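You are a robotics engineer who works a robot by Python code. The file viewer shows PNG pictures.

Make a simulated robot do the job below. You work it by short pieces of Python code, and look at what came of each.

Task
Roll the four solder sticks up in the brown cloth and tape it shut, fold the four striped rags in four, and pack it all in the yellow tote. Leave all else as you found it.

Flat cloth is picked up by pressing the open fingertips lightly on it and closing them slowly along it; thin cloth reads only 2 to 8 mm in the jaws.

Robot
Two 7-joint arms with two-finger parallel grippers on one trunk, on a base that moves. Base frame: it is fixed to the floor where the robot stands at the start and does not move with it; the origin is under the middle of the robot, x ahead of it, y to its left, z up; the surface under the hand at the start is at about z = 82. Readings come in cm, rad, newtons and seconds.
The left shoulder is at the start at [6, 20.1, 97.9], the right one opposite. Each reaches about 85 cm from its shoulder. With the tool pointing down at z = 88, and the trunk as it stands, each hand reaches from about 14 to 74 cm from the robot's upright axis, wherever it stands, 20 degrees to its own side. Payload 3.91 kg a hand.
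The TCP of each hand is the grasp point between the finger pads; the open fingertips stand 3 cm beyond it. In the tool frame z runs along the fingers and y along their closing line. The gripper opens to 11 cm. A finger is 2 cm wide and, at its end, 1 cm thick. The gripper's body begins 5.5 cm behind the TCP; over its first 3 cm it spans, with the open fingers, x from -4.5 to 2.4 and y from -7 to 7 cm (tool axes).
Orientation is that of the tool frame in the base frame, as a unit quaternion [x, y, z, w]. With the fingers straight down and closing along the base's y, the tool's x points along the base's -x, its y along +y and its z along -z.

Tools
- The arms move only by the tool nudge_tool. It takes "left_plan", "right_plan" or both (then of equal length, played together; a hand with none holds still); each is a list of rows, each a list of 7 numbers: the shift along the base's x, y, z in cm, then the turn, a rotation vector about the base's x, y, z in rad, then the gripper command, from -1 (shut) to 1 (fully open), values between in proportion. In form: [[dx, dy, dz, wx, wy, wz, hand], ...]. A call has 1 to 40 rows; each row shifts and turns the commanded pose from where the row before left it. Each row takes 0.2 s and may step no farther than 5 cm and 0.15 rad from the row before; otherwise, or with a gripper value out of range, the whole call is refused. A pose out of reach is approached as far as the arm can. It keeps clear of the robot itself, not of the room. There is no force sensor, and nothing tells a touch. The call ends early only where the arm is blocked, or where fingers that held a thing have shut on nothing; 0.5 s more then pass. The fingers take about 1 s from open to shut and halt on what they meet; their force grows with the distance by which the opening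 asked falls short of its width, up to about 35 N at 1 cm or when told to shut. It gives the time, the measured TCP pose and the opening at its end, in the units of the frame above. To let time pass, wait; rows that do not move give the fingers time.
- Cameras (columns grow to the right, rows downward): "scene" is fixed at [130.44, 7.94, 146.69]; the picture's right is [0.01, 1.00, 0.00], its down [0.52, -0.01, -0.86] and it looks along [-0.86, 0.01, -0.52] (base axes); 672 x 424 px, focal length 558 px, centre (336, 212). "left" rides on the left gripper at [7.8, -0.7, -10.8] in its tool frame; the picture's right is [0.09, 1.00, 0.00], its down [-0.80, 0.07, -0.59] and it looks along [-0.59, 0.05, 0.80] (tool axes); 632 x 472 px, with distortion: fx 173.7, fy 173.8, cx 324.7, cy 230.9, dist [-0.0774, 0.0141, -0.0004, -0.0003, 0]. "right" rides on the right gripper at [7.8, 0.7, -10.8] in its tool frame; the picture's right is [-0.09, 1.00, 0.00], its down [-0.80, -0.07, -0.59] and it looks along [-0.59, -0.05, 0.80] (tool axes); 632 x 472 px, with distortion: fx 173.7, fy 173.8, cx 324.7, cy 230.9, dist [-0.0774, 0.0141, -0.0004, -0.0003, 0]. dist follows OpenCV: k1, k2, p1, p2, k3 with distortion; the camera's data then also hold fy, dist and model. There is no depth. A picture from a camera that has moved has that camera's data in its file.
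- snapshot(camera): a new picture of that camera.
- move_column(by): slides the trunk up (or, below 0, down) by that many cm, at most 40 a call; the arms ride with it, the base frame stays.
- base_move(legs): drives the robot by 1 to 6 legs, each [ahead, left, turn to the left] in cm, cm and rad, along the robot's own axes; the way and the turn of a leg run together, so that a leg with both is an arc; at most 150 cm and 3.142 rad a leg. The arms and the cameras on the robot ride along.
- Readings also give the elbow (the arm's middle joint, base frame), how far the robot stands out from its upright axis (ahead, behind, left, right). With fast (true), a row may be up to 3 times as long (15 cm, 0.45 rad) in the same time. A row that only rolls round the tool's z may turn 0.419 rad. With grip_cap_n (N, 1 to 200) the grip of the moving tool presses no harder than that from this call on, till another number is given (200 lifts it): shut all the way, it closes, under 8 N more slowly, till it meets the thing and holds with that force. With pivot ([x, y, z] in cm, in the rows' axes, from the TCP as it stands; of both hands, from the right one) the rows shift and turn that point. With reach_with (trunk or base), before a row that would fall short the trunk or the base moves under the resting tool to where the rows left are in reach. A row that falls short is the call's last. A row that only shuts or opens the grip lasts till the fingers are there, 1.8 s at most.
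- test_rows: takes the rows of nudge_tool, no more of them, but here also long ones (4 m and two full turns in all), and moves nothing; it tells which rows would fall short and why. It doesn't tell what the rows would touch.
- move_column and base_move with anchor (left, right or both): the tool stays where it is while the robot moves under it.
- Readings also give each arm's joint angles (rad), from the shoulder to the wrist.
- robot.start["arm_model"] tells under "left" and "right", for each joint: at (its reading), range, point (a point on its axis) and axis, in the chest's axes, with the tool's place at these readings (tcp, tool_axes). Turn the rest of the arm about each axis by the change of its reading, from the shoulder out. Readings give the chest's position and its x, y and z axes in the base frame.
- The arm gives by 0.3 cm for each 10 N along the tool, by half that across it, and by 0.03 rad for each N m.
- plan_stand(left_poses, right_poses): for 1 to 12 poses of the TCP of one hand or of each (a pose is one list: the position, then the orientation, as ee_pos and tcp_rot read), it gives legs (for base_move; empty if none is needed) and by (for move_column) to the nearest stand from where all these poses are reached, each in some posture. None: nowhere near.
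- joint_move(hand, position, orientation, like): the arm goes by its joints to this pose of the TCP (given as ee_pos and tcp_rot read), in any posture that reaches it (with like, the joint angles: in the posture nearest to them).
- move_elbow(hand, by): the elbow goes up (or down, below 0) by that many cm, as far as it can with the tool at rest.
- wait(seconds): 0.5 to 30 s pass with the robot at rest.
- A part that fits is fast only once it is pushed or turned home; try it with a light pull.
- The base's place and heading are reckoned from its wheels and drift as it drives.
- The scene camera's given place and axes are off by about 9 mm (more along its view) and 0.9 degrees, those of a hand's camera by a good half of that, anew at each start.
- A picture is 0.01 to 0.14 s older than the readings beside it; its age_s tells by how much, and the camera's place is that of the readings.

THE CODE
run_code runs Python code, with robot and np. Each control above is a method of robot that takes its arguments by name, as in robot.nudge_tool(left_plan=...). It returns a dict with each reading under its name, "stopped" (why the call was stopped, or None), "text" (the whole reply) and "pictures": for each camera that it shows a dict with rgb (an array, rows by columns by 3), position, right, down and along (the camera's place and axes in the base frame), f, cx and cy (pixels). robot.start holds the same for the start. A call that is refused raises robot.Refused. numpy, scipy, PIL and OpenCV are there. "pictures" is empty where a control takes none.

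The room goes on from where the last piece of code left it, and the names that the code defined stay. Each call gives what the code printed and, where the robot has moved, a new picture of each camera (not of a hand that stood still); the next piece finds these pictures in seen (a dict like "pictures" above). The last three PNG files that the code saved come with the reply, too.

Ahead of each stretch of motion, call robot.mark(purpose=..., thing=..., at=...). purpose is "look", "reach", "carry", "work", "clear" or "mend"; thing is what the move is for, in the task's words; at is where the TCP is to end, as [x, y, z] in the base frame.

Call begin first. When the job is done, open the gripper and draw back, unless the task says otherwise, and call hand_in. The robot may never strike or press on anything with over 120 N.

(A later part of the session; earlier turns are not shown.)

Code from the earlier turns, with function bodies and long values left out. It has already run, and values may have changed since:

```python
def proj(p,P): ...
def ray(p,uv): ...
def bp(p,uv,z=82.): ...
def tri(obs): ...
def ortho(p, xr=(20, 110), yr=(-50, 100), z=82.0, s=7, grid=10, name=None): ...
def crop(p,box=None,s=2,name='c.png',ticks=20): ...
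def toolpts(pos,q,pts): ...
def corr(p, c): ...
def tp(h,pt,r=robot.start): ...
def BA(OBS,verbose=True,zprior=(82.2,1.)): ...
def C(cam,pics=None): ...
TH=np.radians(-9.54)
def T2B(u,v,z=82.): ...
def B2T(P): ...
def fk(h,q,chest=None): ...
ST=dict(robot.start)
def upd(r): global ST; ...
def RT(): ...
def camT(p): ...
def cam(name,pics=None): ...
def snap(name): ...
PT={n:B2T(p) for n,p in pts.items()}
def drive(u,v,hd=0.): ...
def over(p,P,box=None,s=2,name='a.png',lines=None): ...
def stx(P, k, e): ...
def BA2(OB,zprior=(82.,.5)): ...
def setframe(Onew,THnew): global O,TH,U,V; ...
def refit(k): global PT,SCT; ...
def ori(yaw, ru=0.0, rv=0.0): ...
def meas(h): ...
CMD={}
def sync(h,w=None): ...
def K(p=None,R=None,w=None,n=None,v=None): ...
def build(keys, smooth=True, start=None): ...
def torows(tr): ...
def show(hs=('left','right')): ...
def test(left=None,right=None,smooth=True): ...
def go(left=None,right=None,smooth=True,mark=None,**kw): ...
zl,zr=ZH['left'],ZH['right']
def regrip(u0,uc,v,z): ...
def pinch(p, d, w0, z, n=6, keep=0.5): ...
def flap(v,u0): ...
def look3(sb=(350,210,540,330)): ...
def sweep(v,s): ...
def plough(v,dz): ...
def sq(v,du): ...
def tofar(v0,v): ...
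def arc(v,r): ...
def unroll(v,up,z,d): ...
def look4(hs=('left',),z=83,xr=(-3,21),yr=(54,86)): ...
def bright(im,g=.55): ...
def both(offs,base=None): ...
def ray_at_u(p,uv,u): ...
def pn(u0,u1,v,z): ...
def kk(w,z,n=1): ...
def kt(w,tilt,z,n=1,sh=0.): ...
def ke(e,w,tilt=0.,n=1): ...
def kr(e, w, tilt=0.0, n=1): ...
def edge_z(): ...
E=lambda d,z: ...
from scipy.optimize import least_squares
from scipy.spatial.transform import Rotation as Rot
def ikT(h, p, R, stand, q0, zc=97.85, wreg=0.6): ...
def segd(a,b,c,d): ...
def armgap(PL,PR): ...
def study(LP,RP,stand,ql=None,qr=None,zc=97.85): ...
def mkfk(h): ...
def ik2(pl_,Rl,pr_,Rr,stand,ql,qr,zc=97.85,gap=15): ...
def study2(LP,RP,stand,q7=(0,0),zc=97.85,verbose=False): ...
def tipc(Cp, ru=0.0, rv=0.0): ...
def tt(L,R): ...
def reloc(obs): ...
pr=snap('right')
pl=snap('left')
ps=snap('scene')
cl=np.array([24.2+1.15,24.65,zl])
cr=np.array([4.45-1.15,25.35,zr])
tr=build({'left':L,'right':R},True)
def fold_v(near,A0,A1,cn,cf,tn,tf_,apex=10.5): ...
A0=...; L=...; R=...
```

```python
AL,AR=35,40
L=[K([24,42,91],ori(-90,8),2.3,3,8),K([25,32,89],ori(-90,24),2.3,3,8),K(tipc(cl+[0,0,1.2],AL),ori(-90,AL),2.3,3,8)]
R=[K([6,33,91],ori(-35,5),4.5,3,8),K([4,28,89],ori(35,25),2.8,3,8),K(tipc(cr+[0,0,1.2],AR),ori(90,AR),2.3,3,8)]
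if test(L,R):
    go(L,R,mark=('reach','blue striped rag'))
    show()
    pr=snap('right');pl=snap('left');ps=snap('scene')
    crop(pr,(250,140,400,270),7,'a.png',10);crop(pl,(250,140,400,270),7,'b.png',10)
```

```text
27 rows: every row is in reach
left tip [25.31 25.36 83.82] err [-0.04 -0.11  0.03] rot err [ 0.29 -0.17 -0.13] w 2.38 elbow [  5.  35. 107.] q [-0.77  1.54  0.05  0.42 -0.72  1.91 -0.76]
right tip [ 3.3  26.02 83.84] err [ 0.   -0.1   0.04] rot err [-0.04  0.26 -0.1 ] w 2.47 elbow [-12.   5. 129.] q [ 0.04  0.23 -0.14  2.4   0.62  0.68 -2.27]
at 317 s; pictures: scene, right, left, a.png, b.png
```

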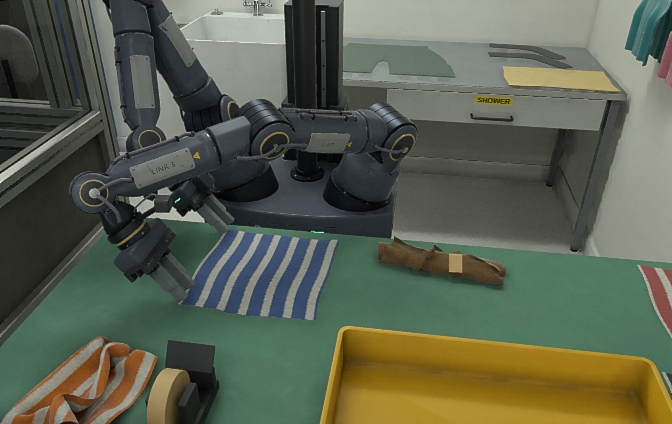

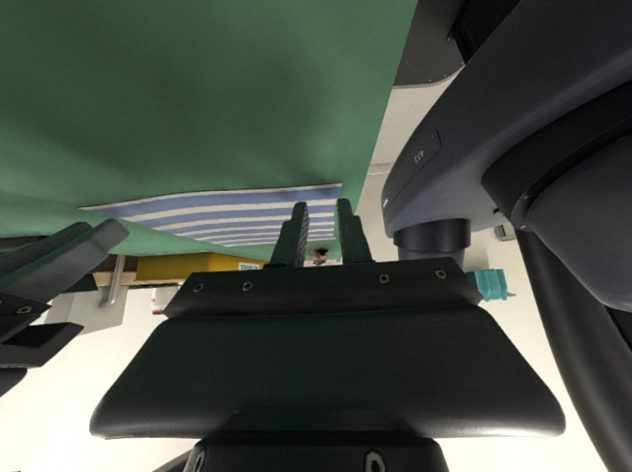

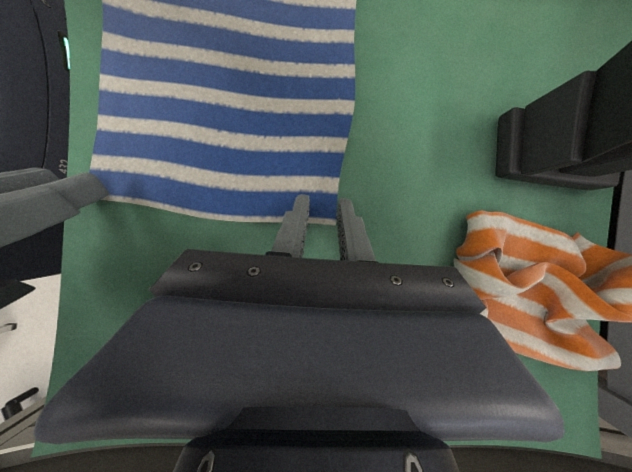

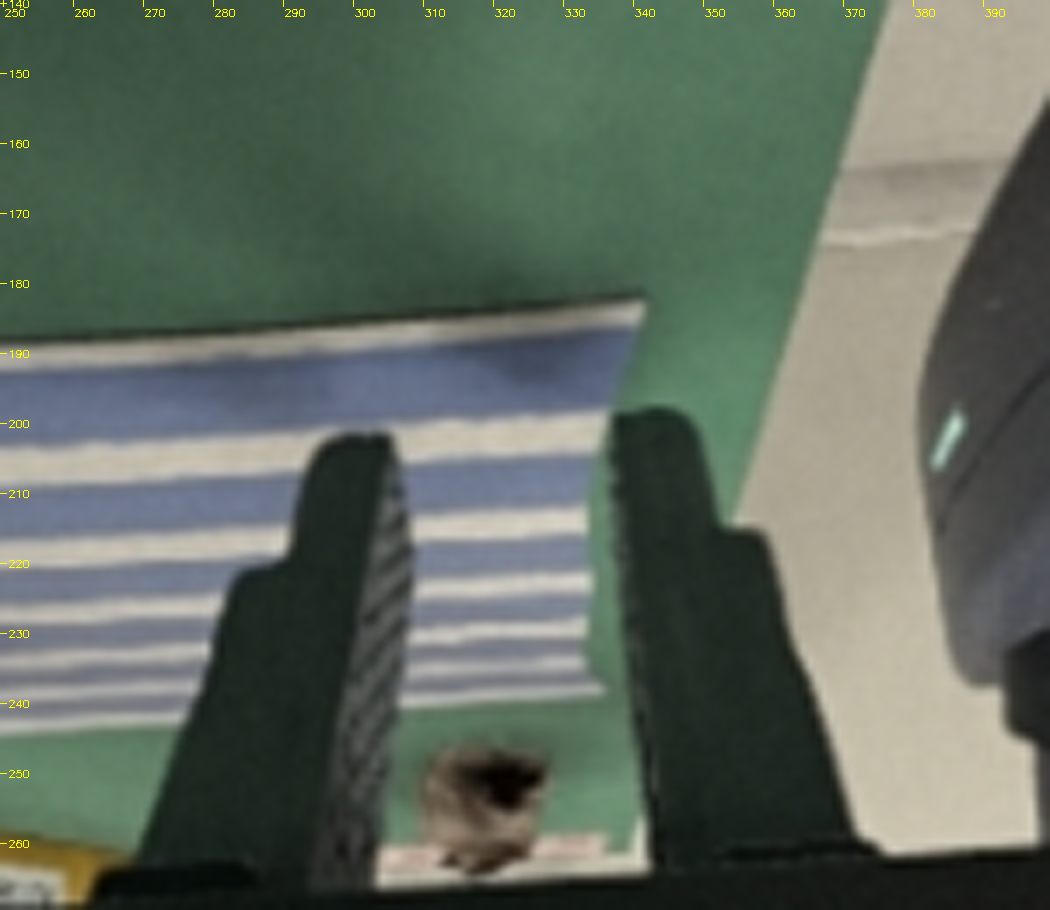

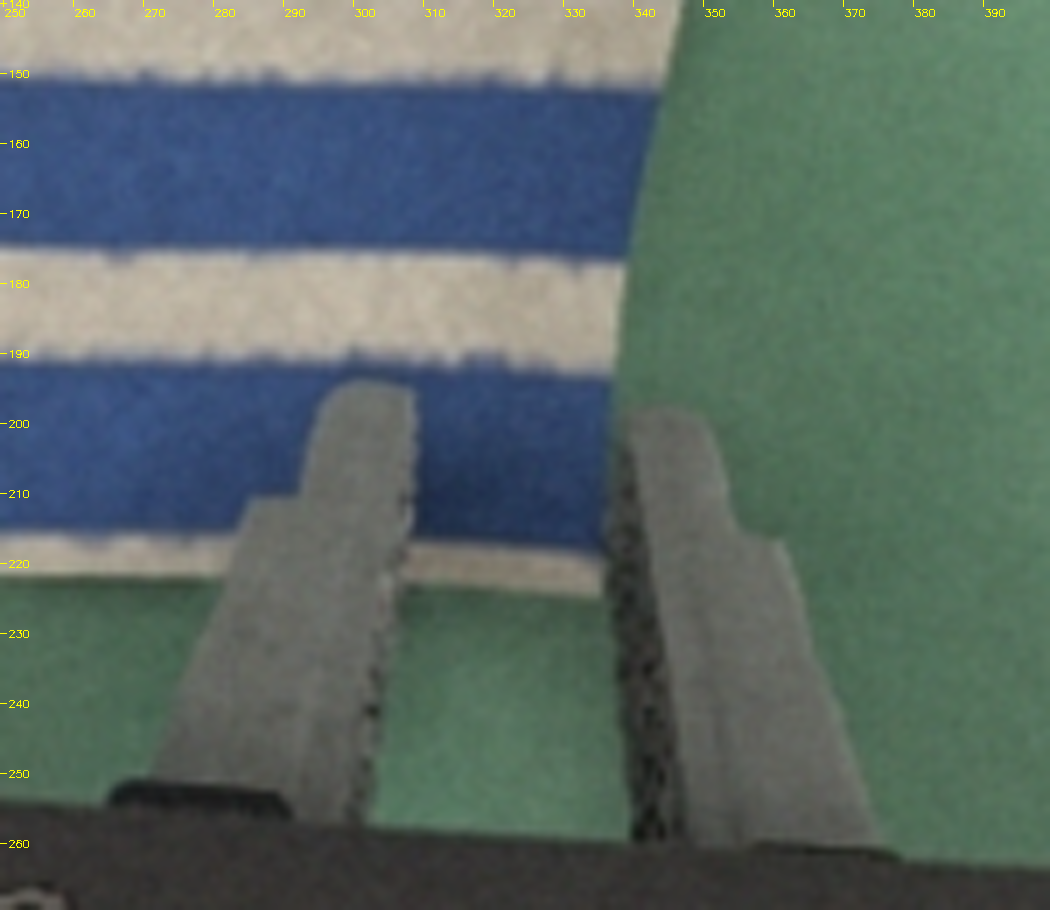

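```python
PO1=pl; PS_or=ps
print(bp(pl,(335.5,224.8),82.05),bp(pr,(342,182.6),82.05))
cl=np.array([25.3,24.75,zl]); cr=np.array([3.3,25.45,zr])
L=[K(tipc(cl+[0,0,0.0],AL),None,2.3,3)];R=[K(tipc(cr+[0,0,0.0],AR),None,2.3,3)]
go(L,R,mark=('reach','blue striped rag'))
show()
pr=snap('right');pl=snap('left')
crop(pr,(270,160,380,250),10,'a.png',10);crop(pl,(270,160,380,250),10,'b.png',10)
```

```text
[26.78 23.96 82.05] [ 1.45 24.79 82.05]
left tip [25.3  25.49 82.72] err [ 0.   -0.08  0.13] rot err [ 0.36 -0.09 -0.11] w 2.29 elbow [  5.  35. 107.] q [-0.76  1.55  0.05  0.43 -0.72  1.89 -0.75]
right tip [ 3.33 26.11 82.75] err [ 0.03 -0.11  0.15] rot err [-0.1   0.03 -0.19] w 2.23 elbow [-11.   5. 128.] q [ 0.06  0.28 -0.13  2.4   0.65  0.65 -2.33]
at 318 s; pictures: scene, right, left, a.png, b.png
```

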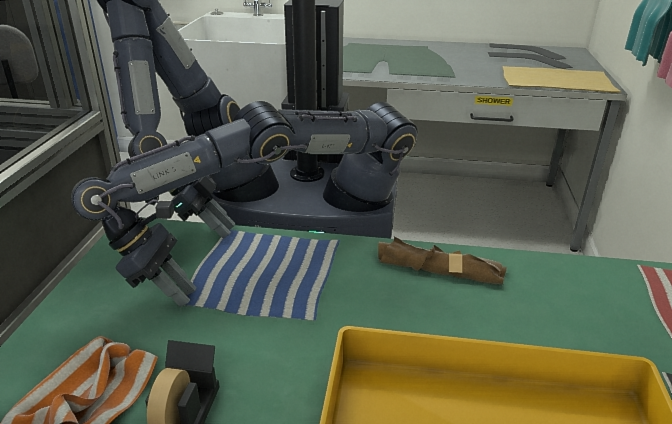

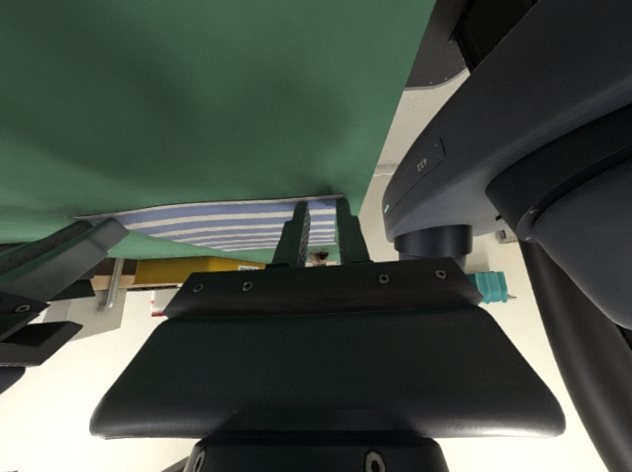

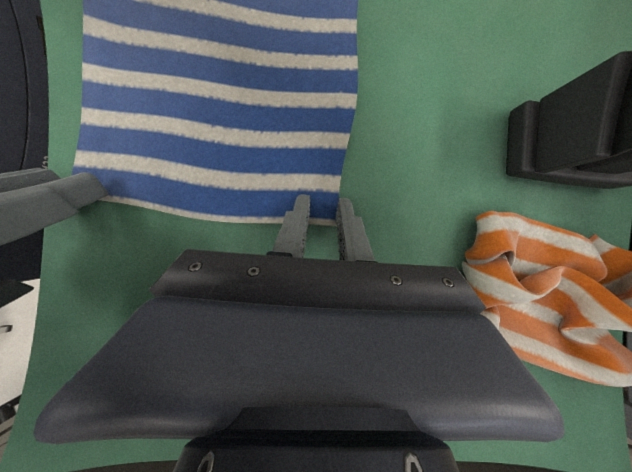

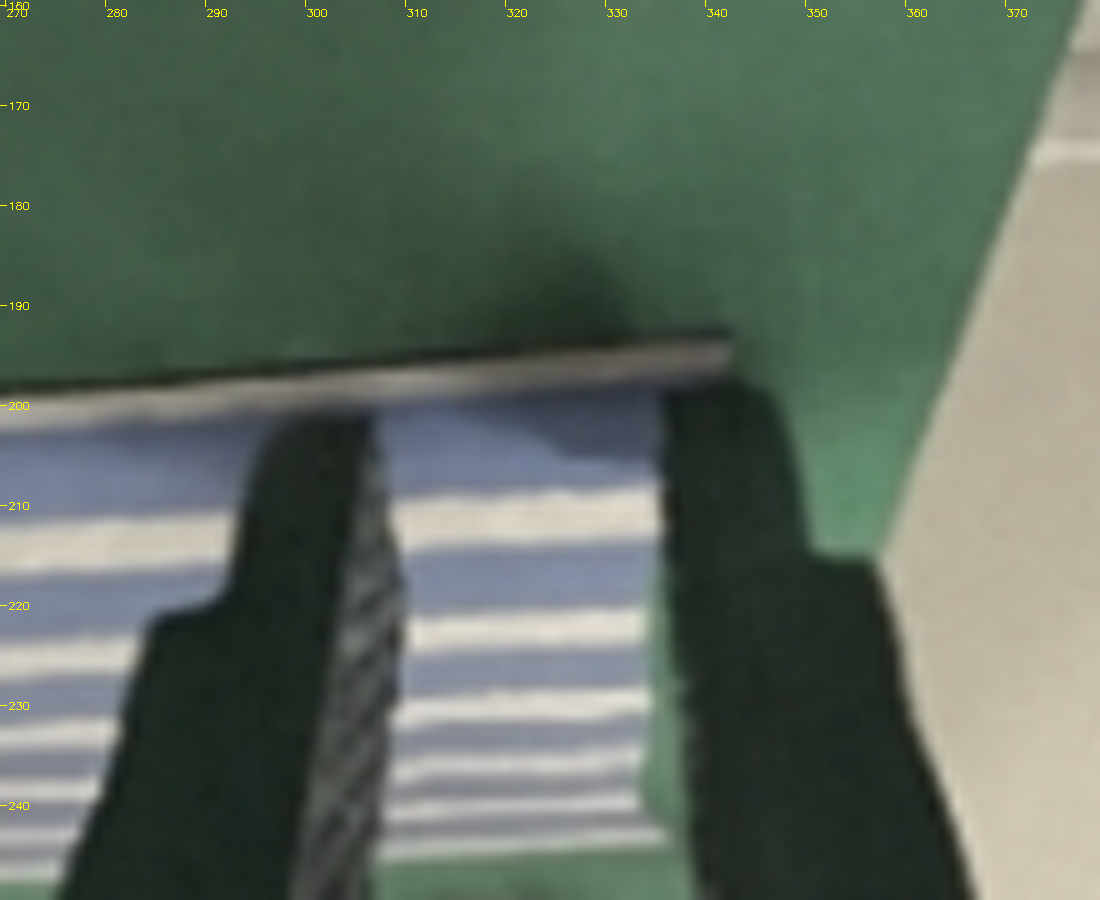

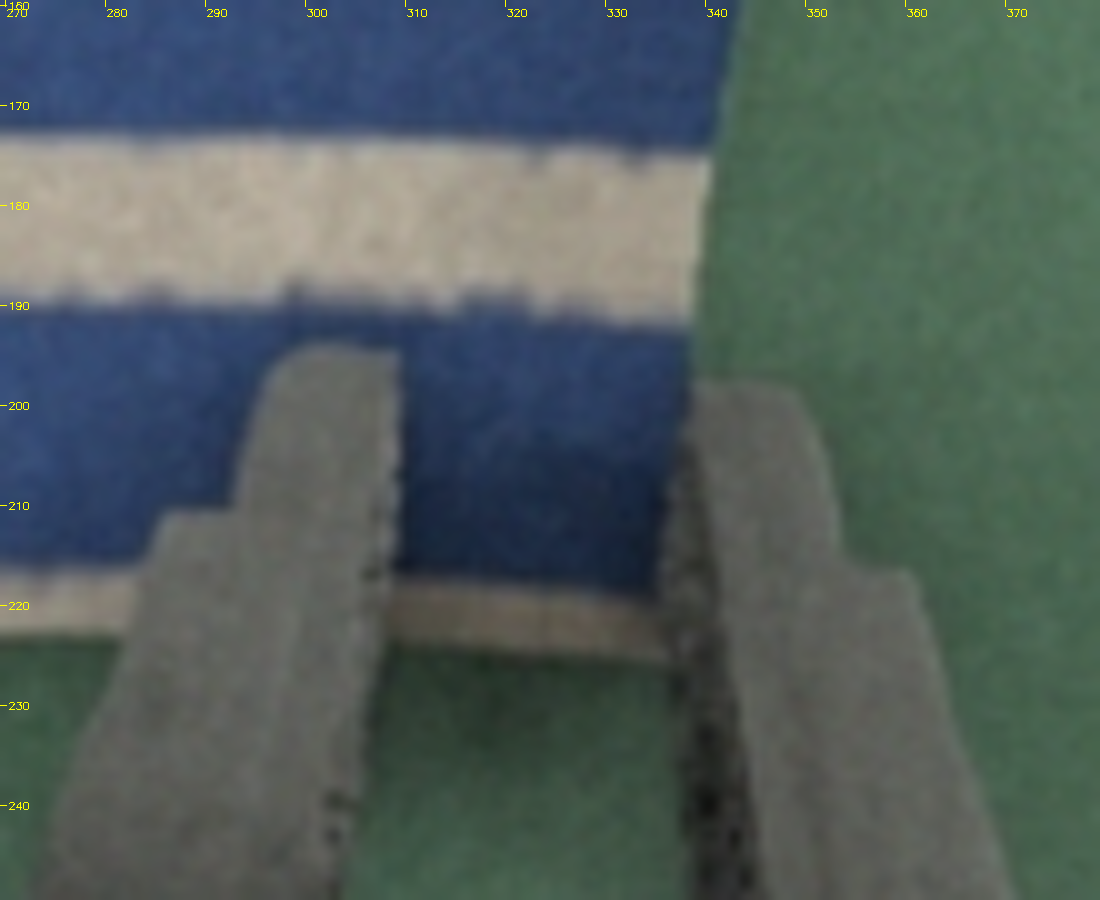

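```python
def closeK(h,d,dz=-0.05,n=6):
    # shut while the finger on side d stands still
    p,R_,w=CMD[h]; d=np.array(d,float)
    return [K(p+d*(w/2-0.12)+[0,0,dz],None,0.0,n),K(None,None,0.0,1)]
go(closeK('left',[-1,0,0]),closeK('right',[1,0,0]),smooth=False,mark=('reach','blue striped rag'))
show()
pr=snap('right');pl=snap('left')
crop(pr,(270,160,380,250),10,'a.png',10);crop(pl,(270,160,380,250),10,'b.png',10)
```

```text
left tip [24.33 25.55 82.72] err [ 0.06 -0.02  0.18] rot err [ 0.28 -0.35 -0.1 ] w 0.0 elbow [  5.  36. 108.] q [-0.77  1.5   0.06  0.54 -0.7   1.84 -0.7 ]
right tip [ 4.11 26.14 82.74] err [-0.22 -0.07  0.19] rot err [-0.06  0.51  0.16] w 0.0 elbow [-10.   5. 128.] q [ 0.05  0.3  -0.13  2.37  0.64  0.66 -2.3 ]
at 320 s; pictures: scene, right, left, a.png, b.png
```

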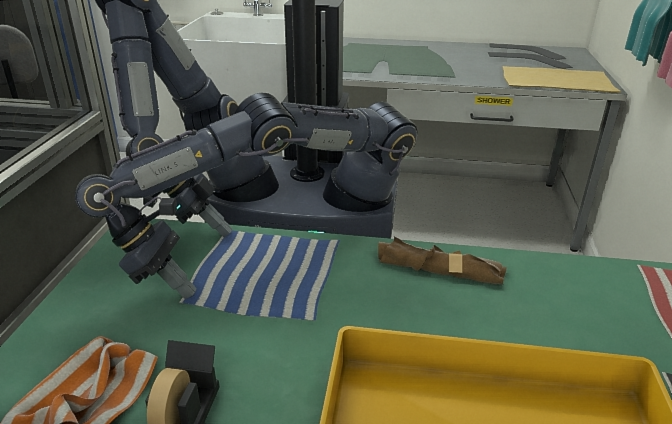

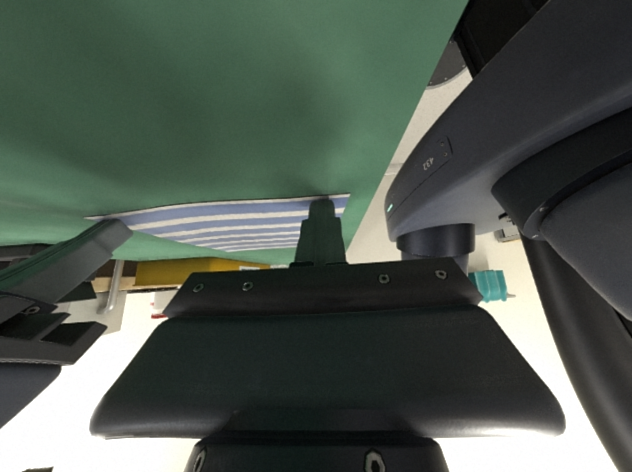

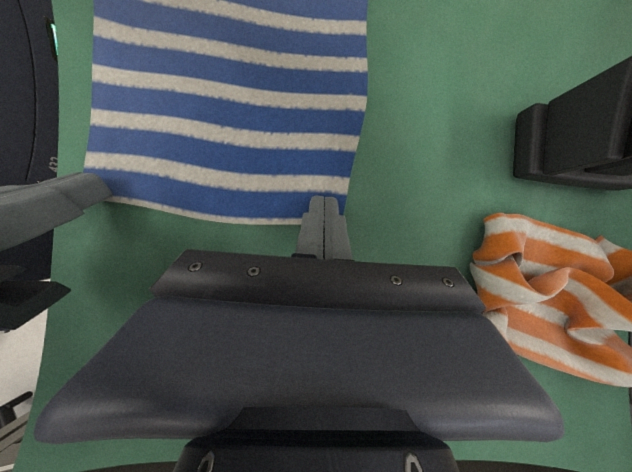

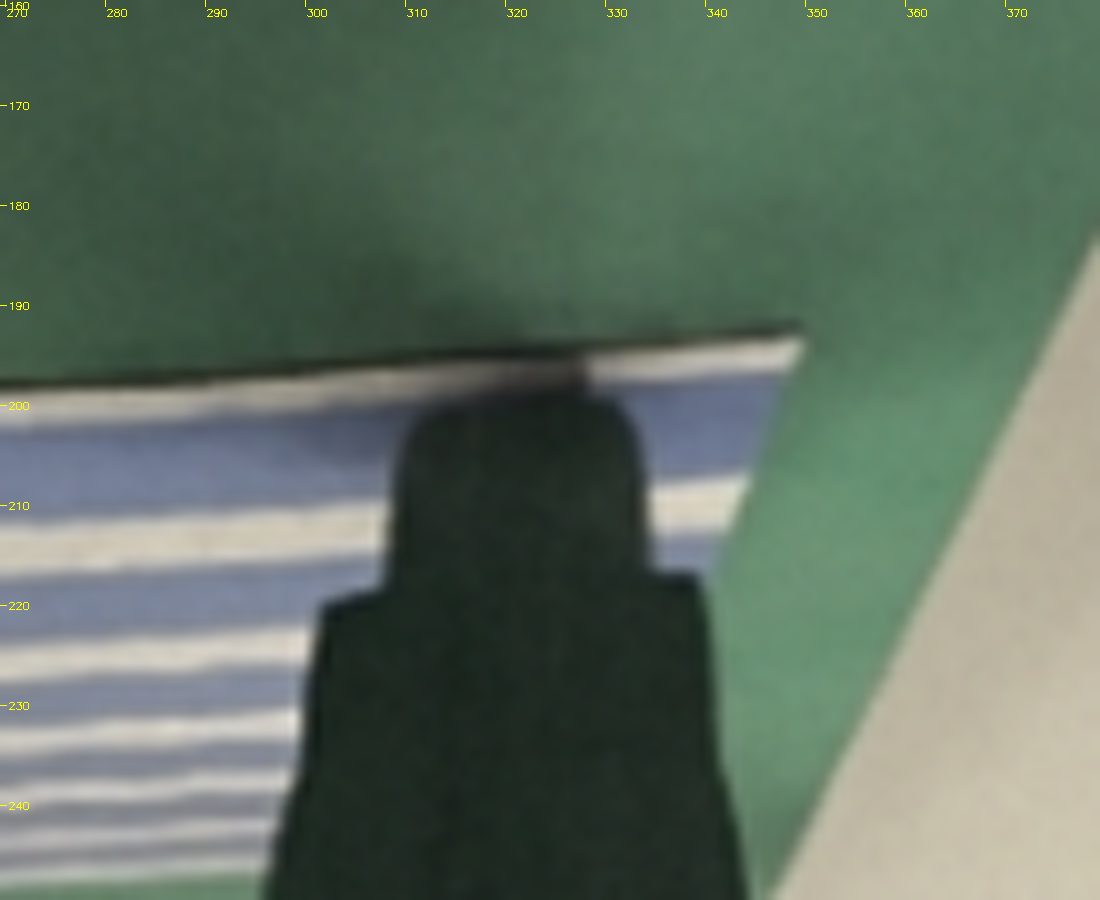

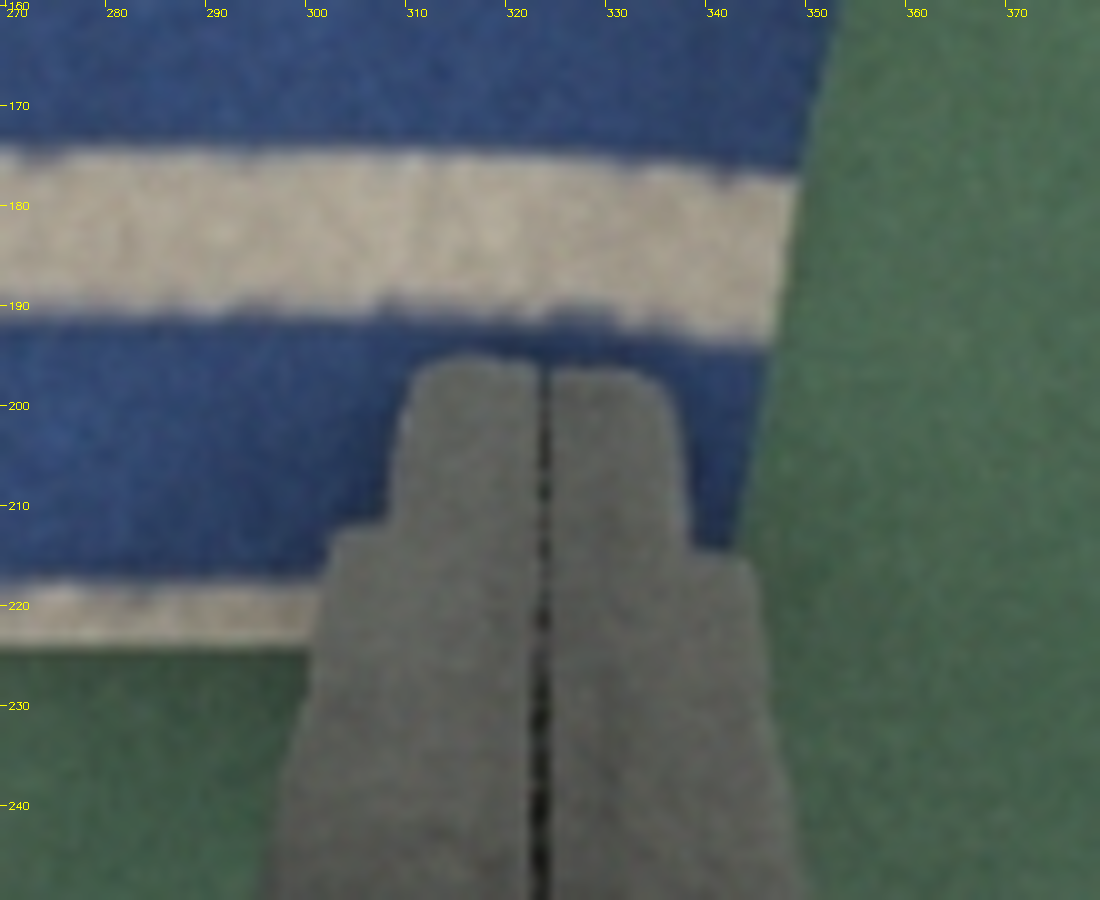

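```python
W=3.5
cl=np.array([26.8-0.6-W/2,24.85,zl]); cr=np.array([1.6+0.6+W/2,25.55,zr])
def mk(h,c,A,d):
    p=CMD[h][0]
    return [K(p+[0,0,0.55],None,0.0,1),K(tipc(c+[0,0,0.5],A),None,W,4),K(tipc(c+[0,0,-0.12],A),None,W,2),K(None,None,W,1)]
go(mk('left',cl,AL,-1),mk('right',cr,AR,1),smooth=False,mark=('mend','blue striped rag'))
show()
def part(h,d,w1,n):
    p,R_,w=CMD[h]; return [K(p+np.array(d,float)*(w-w1)/2,None,w1,n)]
go(part('left',[-1,0,0],2.2,4),part('right',[1,0,0],2.2,4),smooth=False)
show()
pr=snap('right');pl=snap('left')
crop(pr,(270,160,380,250),10,'a.png',10);crop(pl,(270,160,380,250),10,'b.png',10)
```

```text
left tip [24.43 25.63 82.72] err [-0.02 -0.04  0.24] rot err [ 0.18 -0.08 -0.18] w 3.49 elbow [  5.  36. 108.] q [-0.76  1.5   0.06  0.53 -0.7   1.85 -0.7 ]
right tip [ 3.95 26.25 82.75] err [-0.   -0.07  0.27] rot err [0.31 0.05 0.07] w 3.49 elbow [-10.   5. 128.] q [ 0.07  0.29 -0.12  2.38  0.66  0.65 -2.33]
left tip [23.87 25.63 82.72] err [ 0.07 -0.04  0.24] rot err [ 0.46 -0.36 -0.02] w 2.0 elbow [  5.  36. 109.] q [-0.77  1.48  0.06  0.57 -0.7   1.84 -0.68]
right tip [ 4.53 26.21 82.73] err [-0.07 -0.11  0.25] rot err [ 0.07  0.22 -0.21] w 2.0 elbow [-10.   5. 128.] q [ 0.06  0.3  -0.12  2.36  0.65  0.66 -2.31]
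at 323 s; pictures: scene, right, left, a.png, b.png
```

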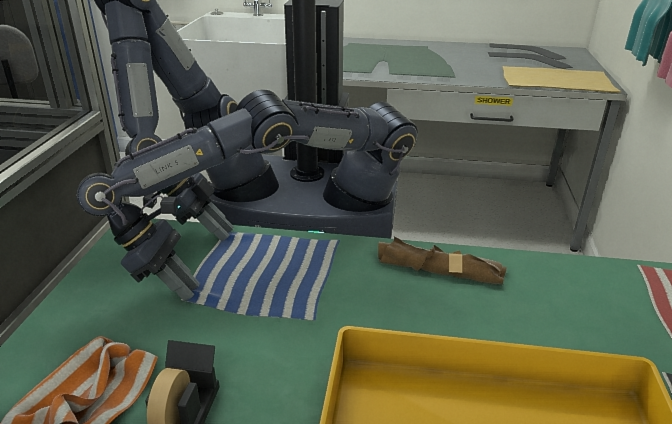

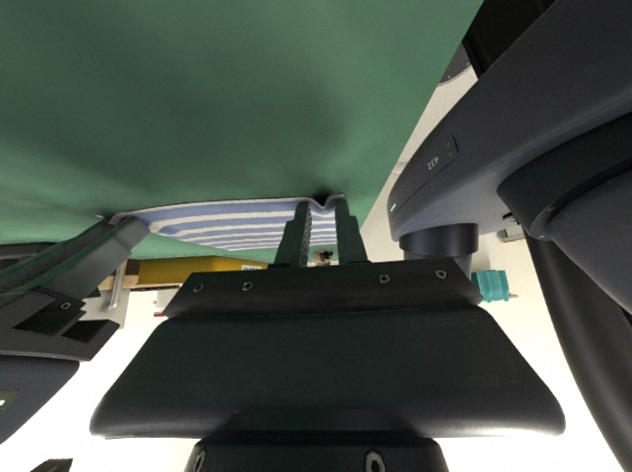

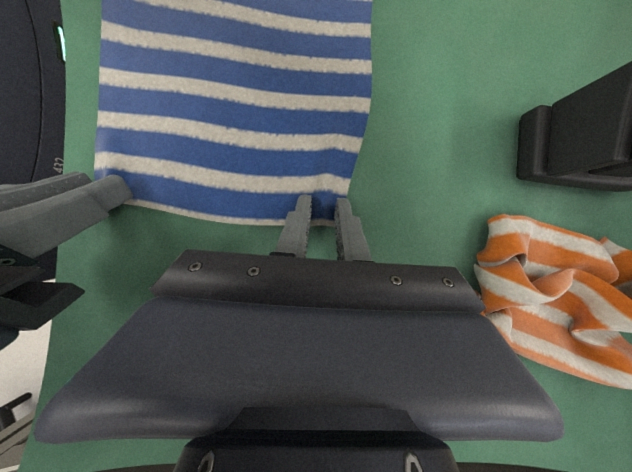

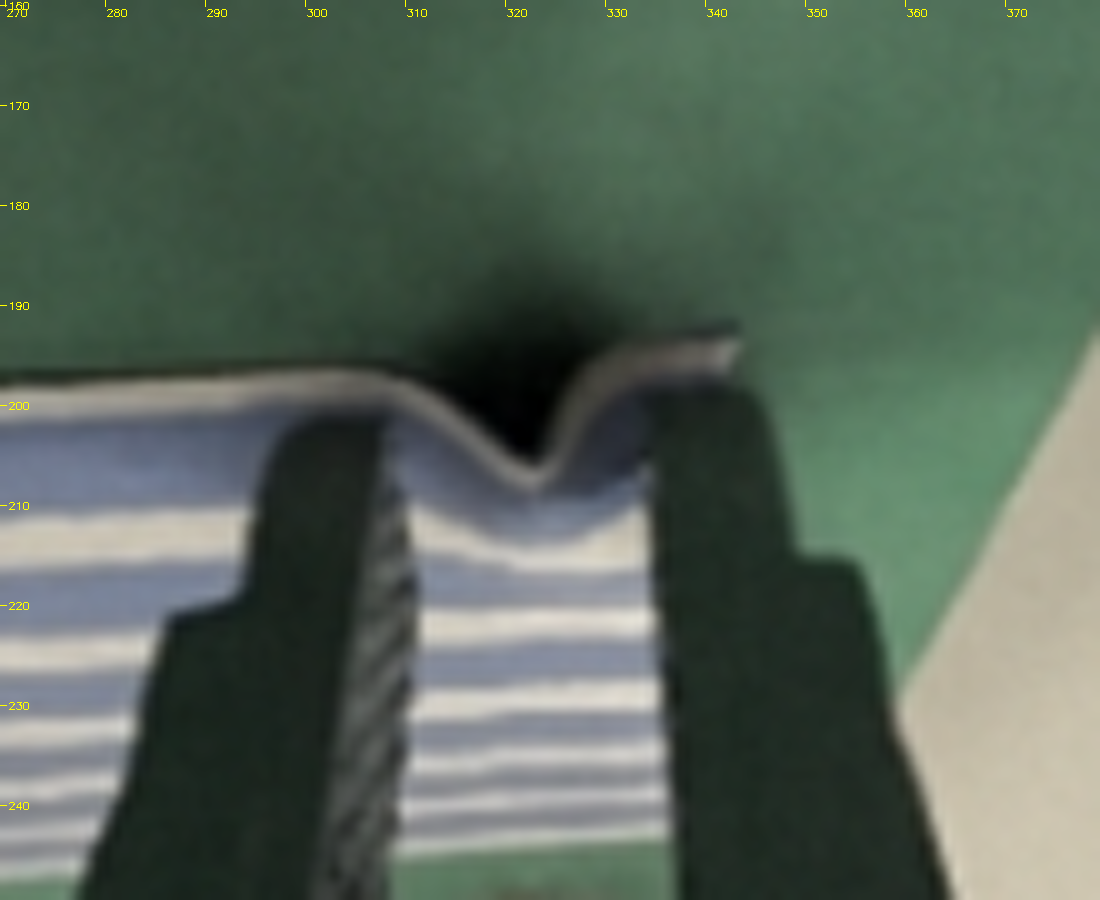

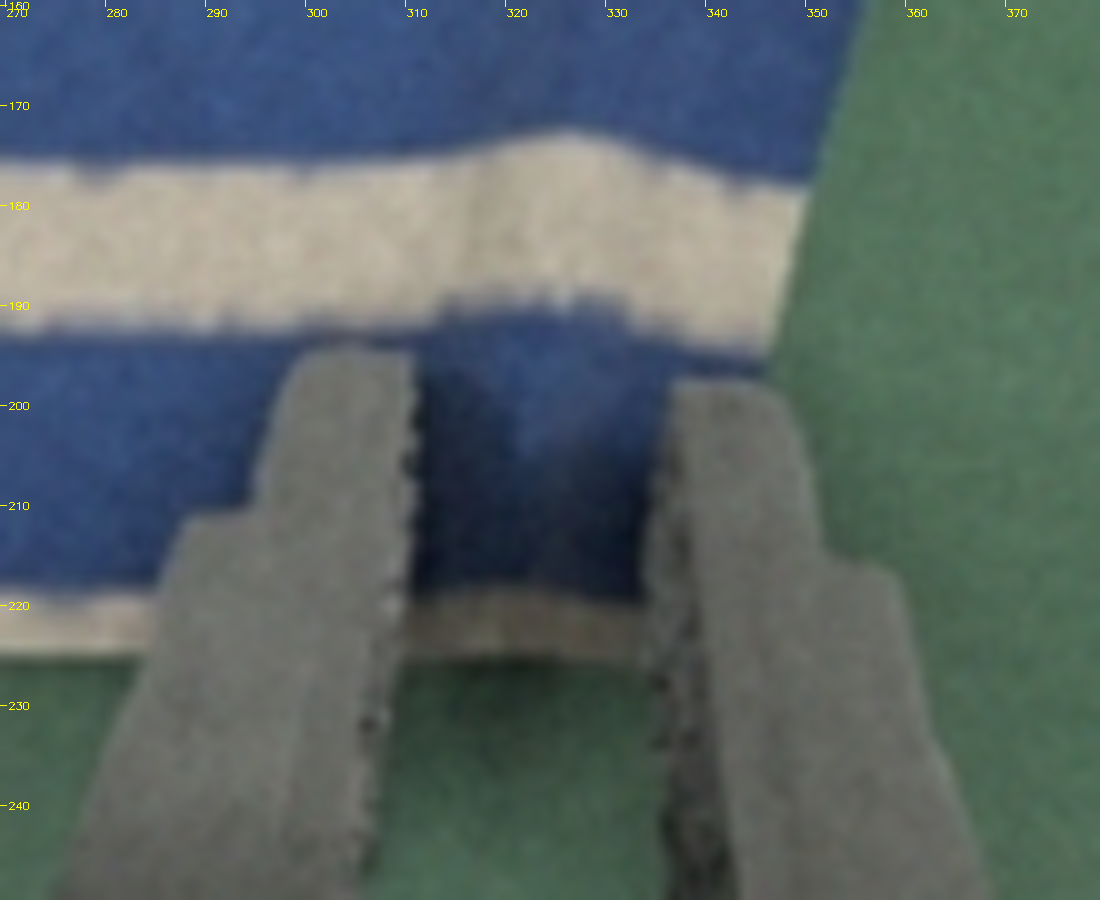

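```python
go(closeK('left',[-1,0,0],0.03,5),closeK('right',[1,0,0],0.03,5),smooth=False,mark=('reach','blue striped rag'))
show()
pr=snap('right');pl=snap('left')
crop(pr,(270,160,380,250),10,'a.png',10);crop(pl,(270,160,380,250),10,'b.png',10)
```

```text
left tip [22.95 25.66 82.73] err [ 0.13 -0.01  0.22] rot err [ 0.1  -0.44  0.13] w 0.2 elbow [  4.  36. 110.] q [-0.78  1.45  0.07  0.65 -0.69  1.81 -0.64]
right tip [ 5.42 26.19 82.74] err [-0.16 -0.12  0.23] rot err [-0.06  0.51  0.16] w 0.2 elbow [ -9.   5. 128.] q [ 0.05  0.32 -0.13  2.33  0.64  0.67 -2.28]
at 325 s; pictures: scene, right, left, a.png, b.png
```

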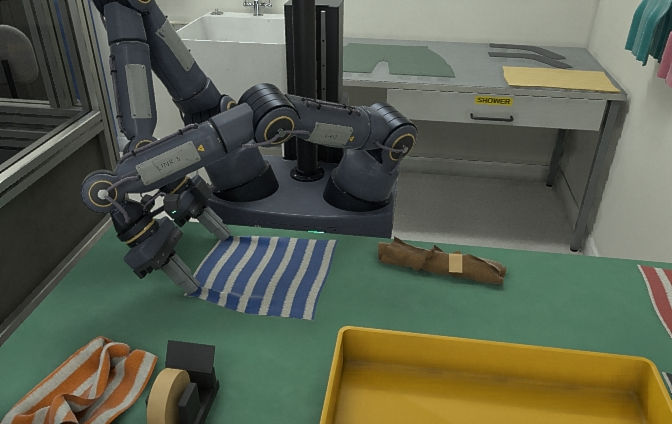

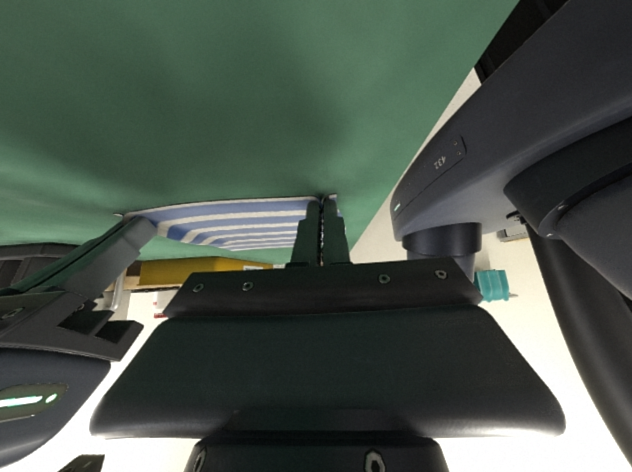

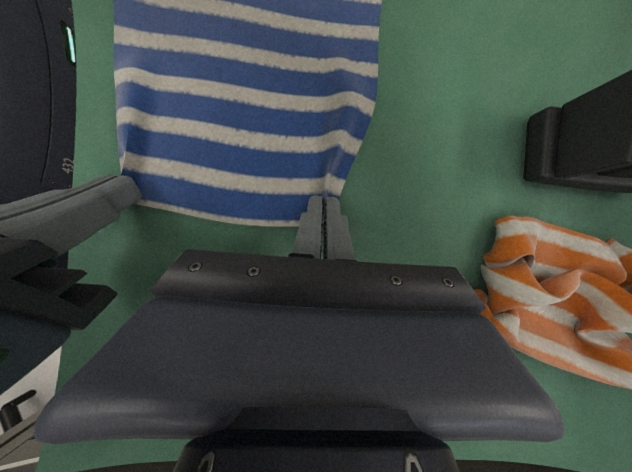

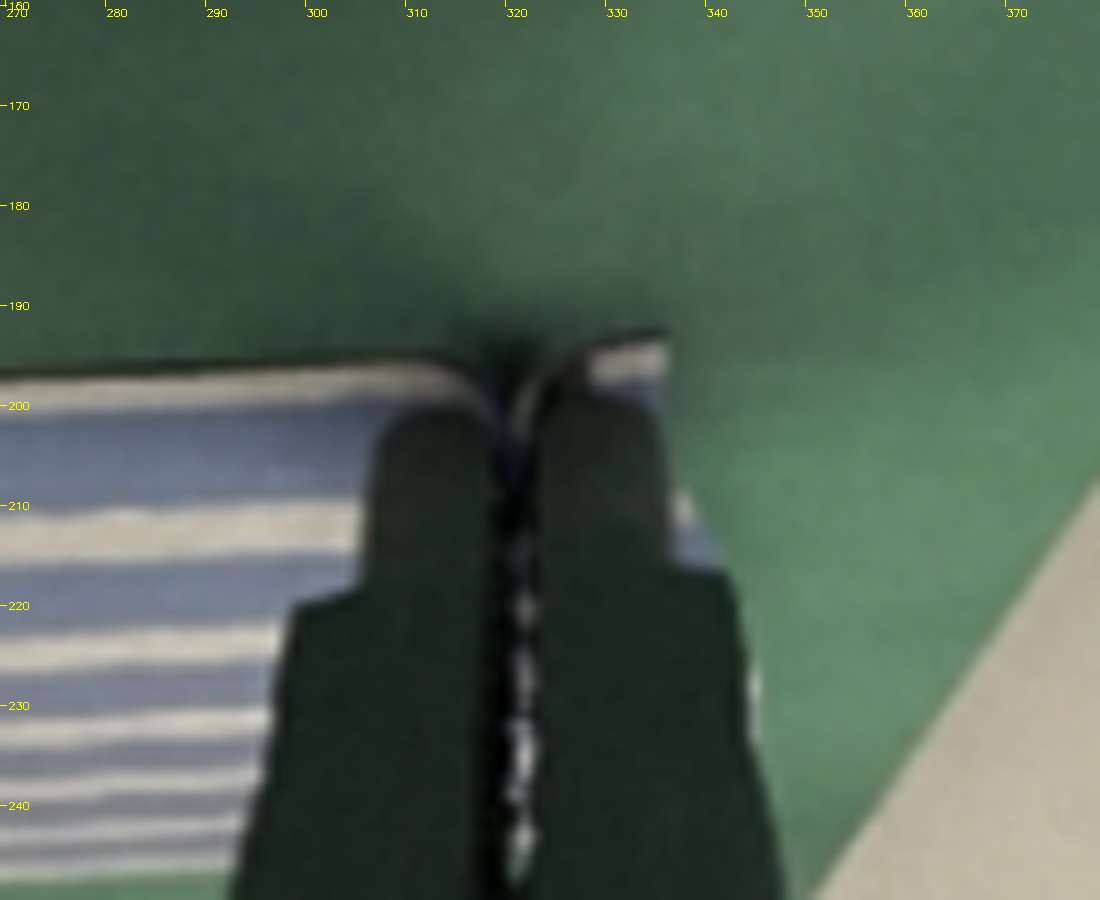

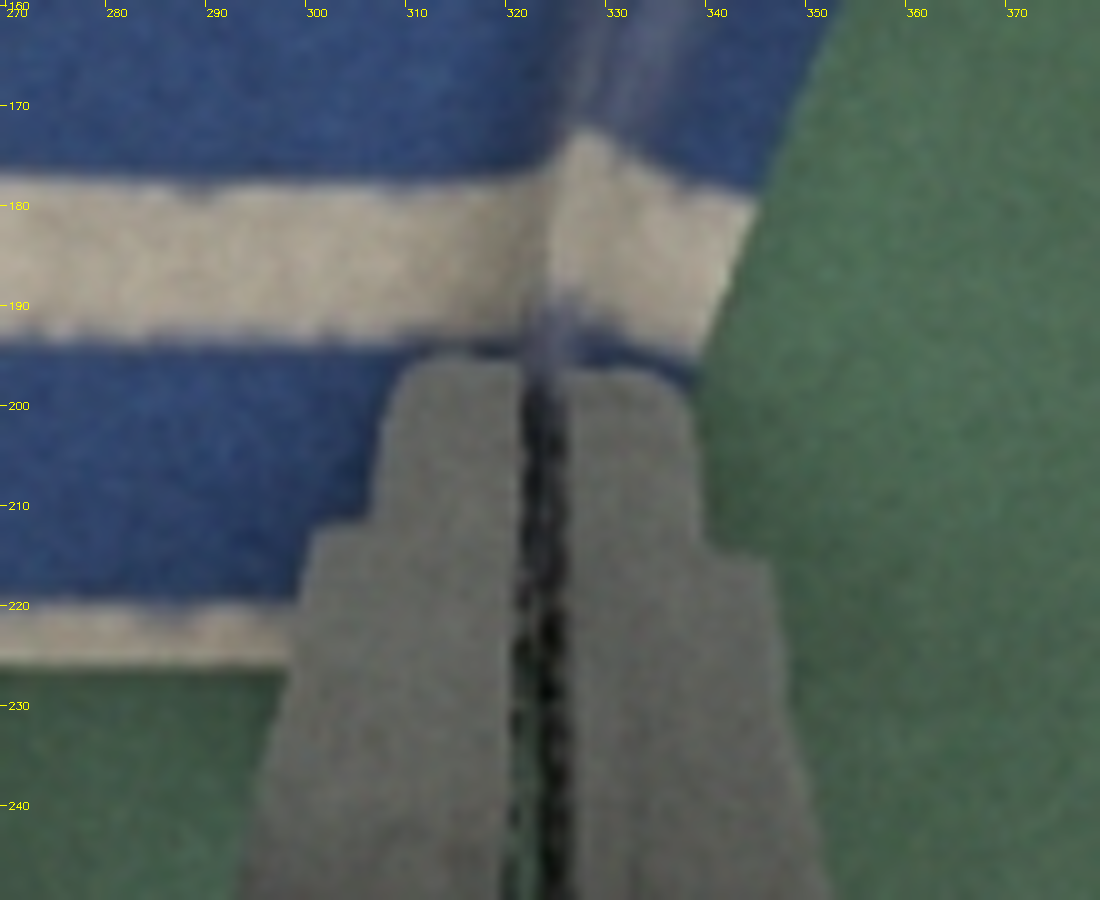

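```python
def foldpath(h,c,t,a0,a1,apex,yaw,sg=1):
    c=np.array(c,float);t=np.array(t,float); ks=[]
    for s,zf,af in ((0.1,0.26,0.12),(0.3,0.68,0.36),(0.52,1.0,0.62),(0.76,0.62,0.88),(1,None,1)):
        p=c+(t-c)*s
        if zf is not None: p[2]=c[2]+apex*zf
        a=a0+(a1-a0)*af
        ks.append(K(tipc(p,a),ori(yaw,a),0.0,3))
    return ks
L=foldpath('left',[22.85,24.85,zl],[23.3,46.6,zl+2.3],AL,-45,10.3,-90)
R=foldpath('right',[5.55,25.55,zr],[6.0,47.3,zr+2.3],AR,-45,10.3,90)
if test(L,R):
    go(L,R,mark=('work','blue striped rag'))
    show()
    pr=snap('right');pl=snap('left');ps=snap('scene')
    crop(ps,(200,190,400,340),6,'c.png',10)
```

```text
15 rows: every row is in reach
left tip [23.32 47.27 83.59] err [ 0.02 -0.04 -0.02] rot err [-0.05 -0.05  0.1 ] w 0.2 elbow [  0.  77. 117.] q [ 0.57  0.75  0.64  1.7   0.02  0.83 -1.66]
right tip [ 5.94 47.95 83.62] err [-0.06 -0.06  0.07] rot err [-0.13  0.05 -0.28] w 0.2 elbow [ -7.  42. 117.] q [-1.18  1.28 -0.2   1.18 -0.32  1.71 -0.43]
at 329 s; pictures: scene, right, left, c.png
```

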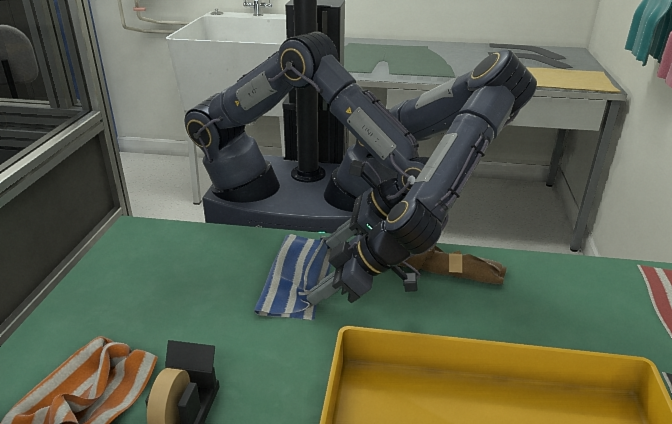

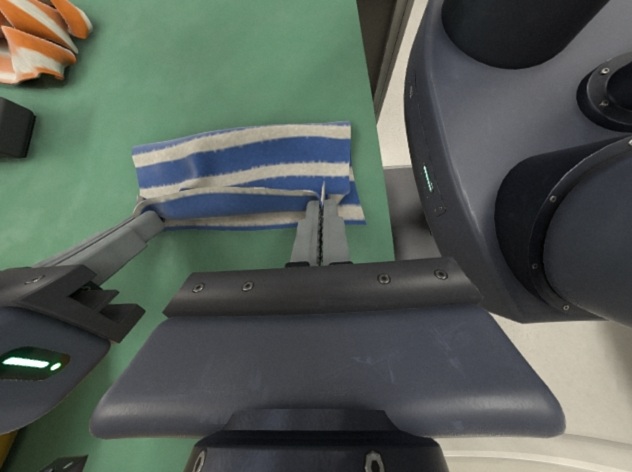

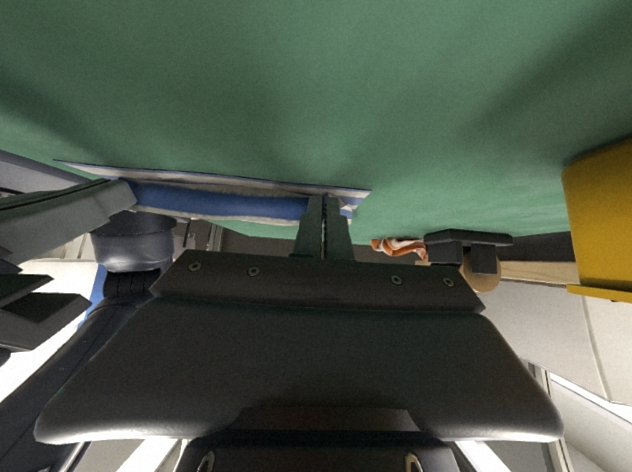

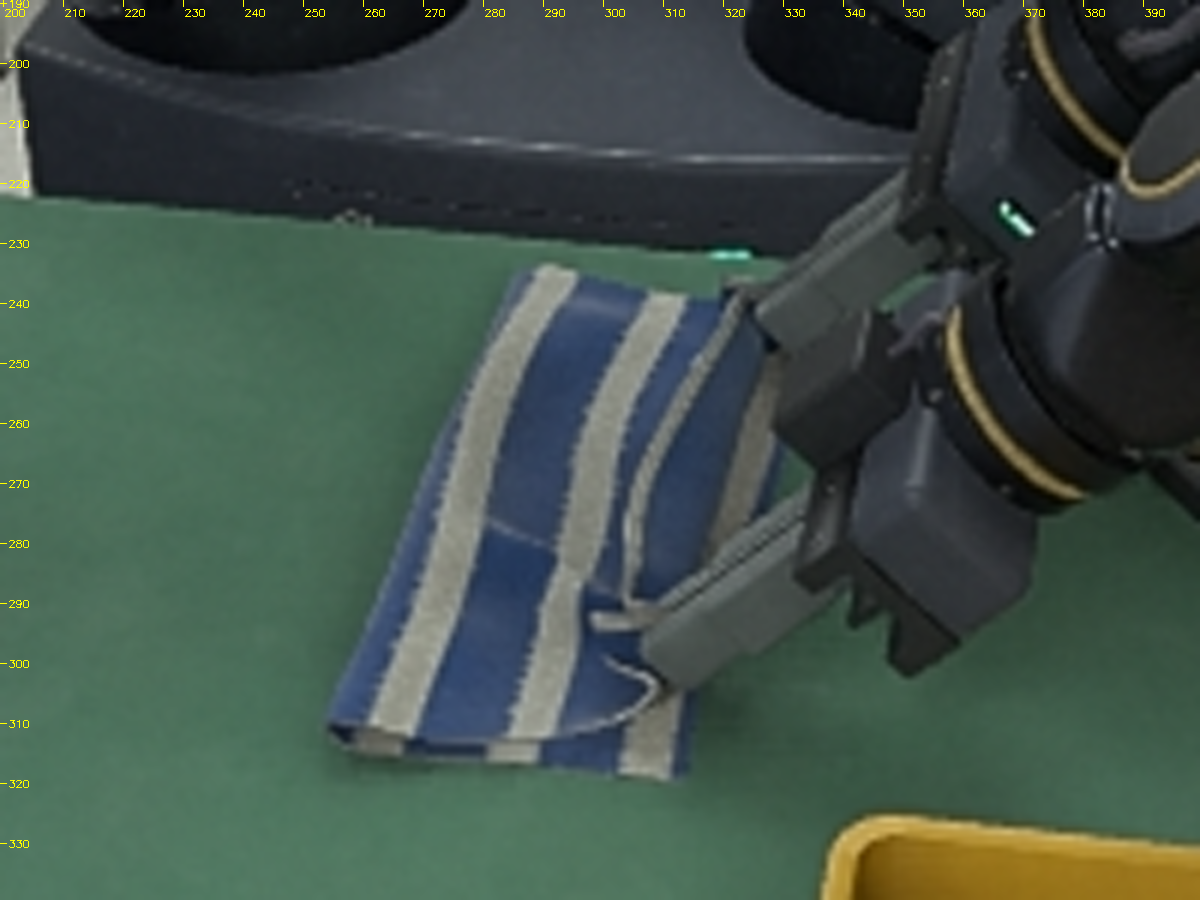

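```python
crop(pr,(110,100,400,250),4,'a.png',10)
ortho(pr,(-2,32),(32,54),82.3,32,2,'b.png')
crop(pl,(40,140,400,250),3.5,'c.png',10)
```

```text
at 329 s; pictures: a.png, b.png, c.png
```

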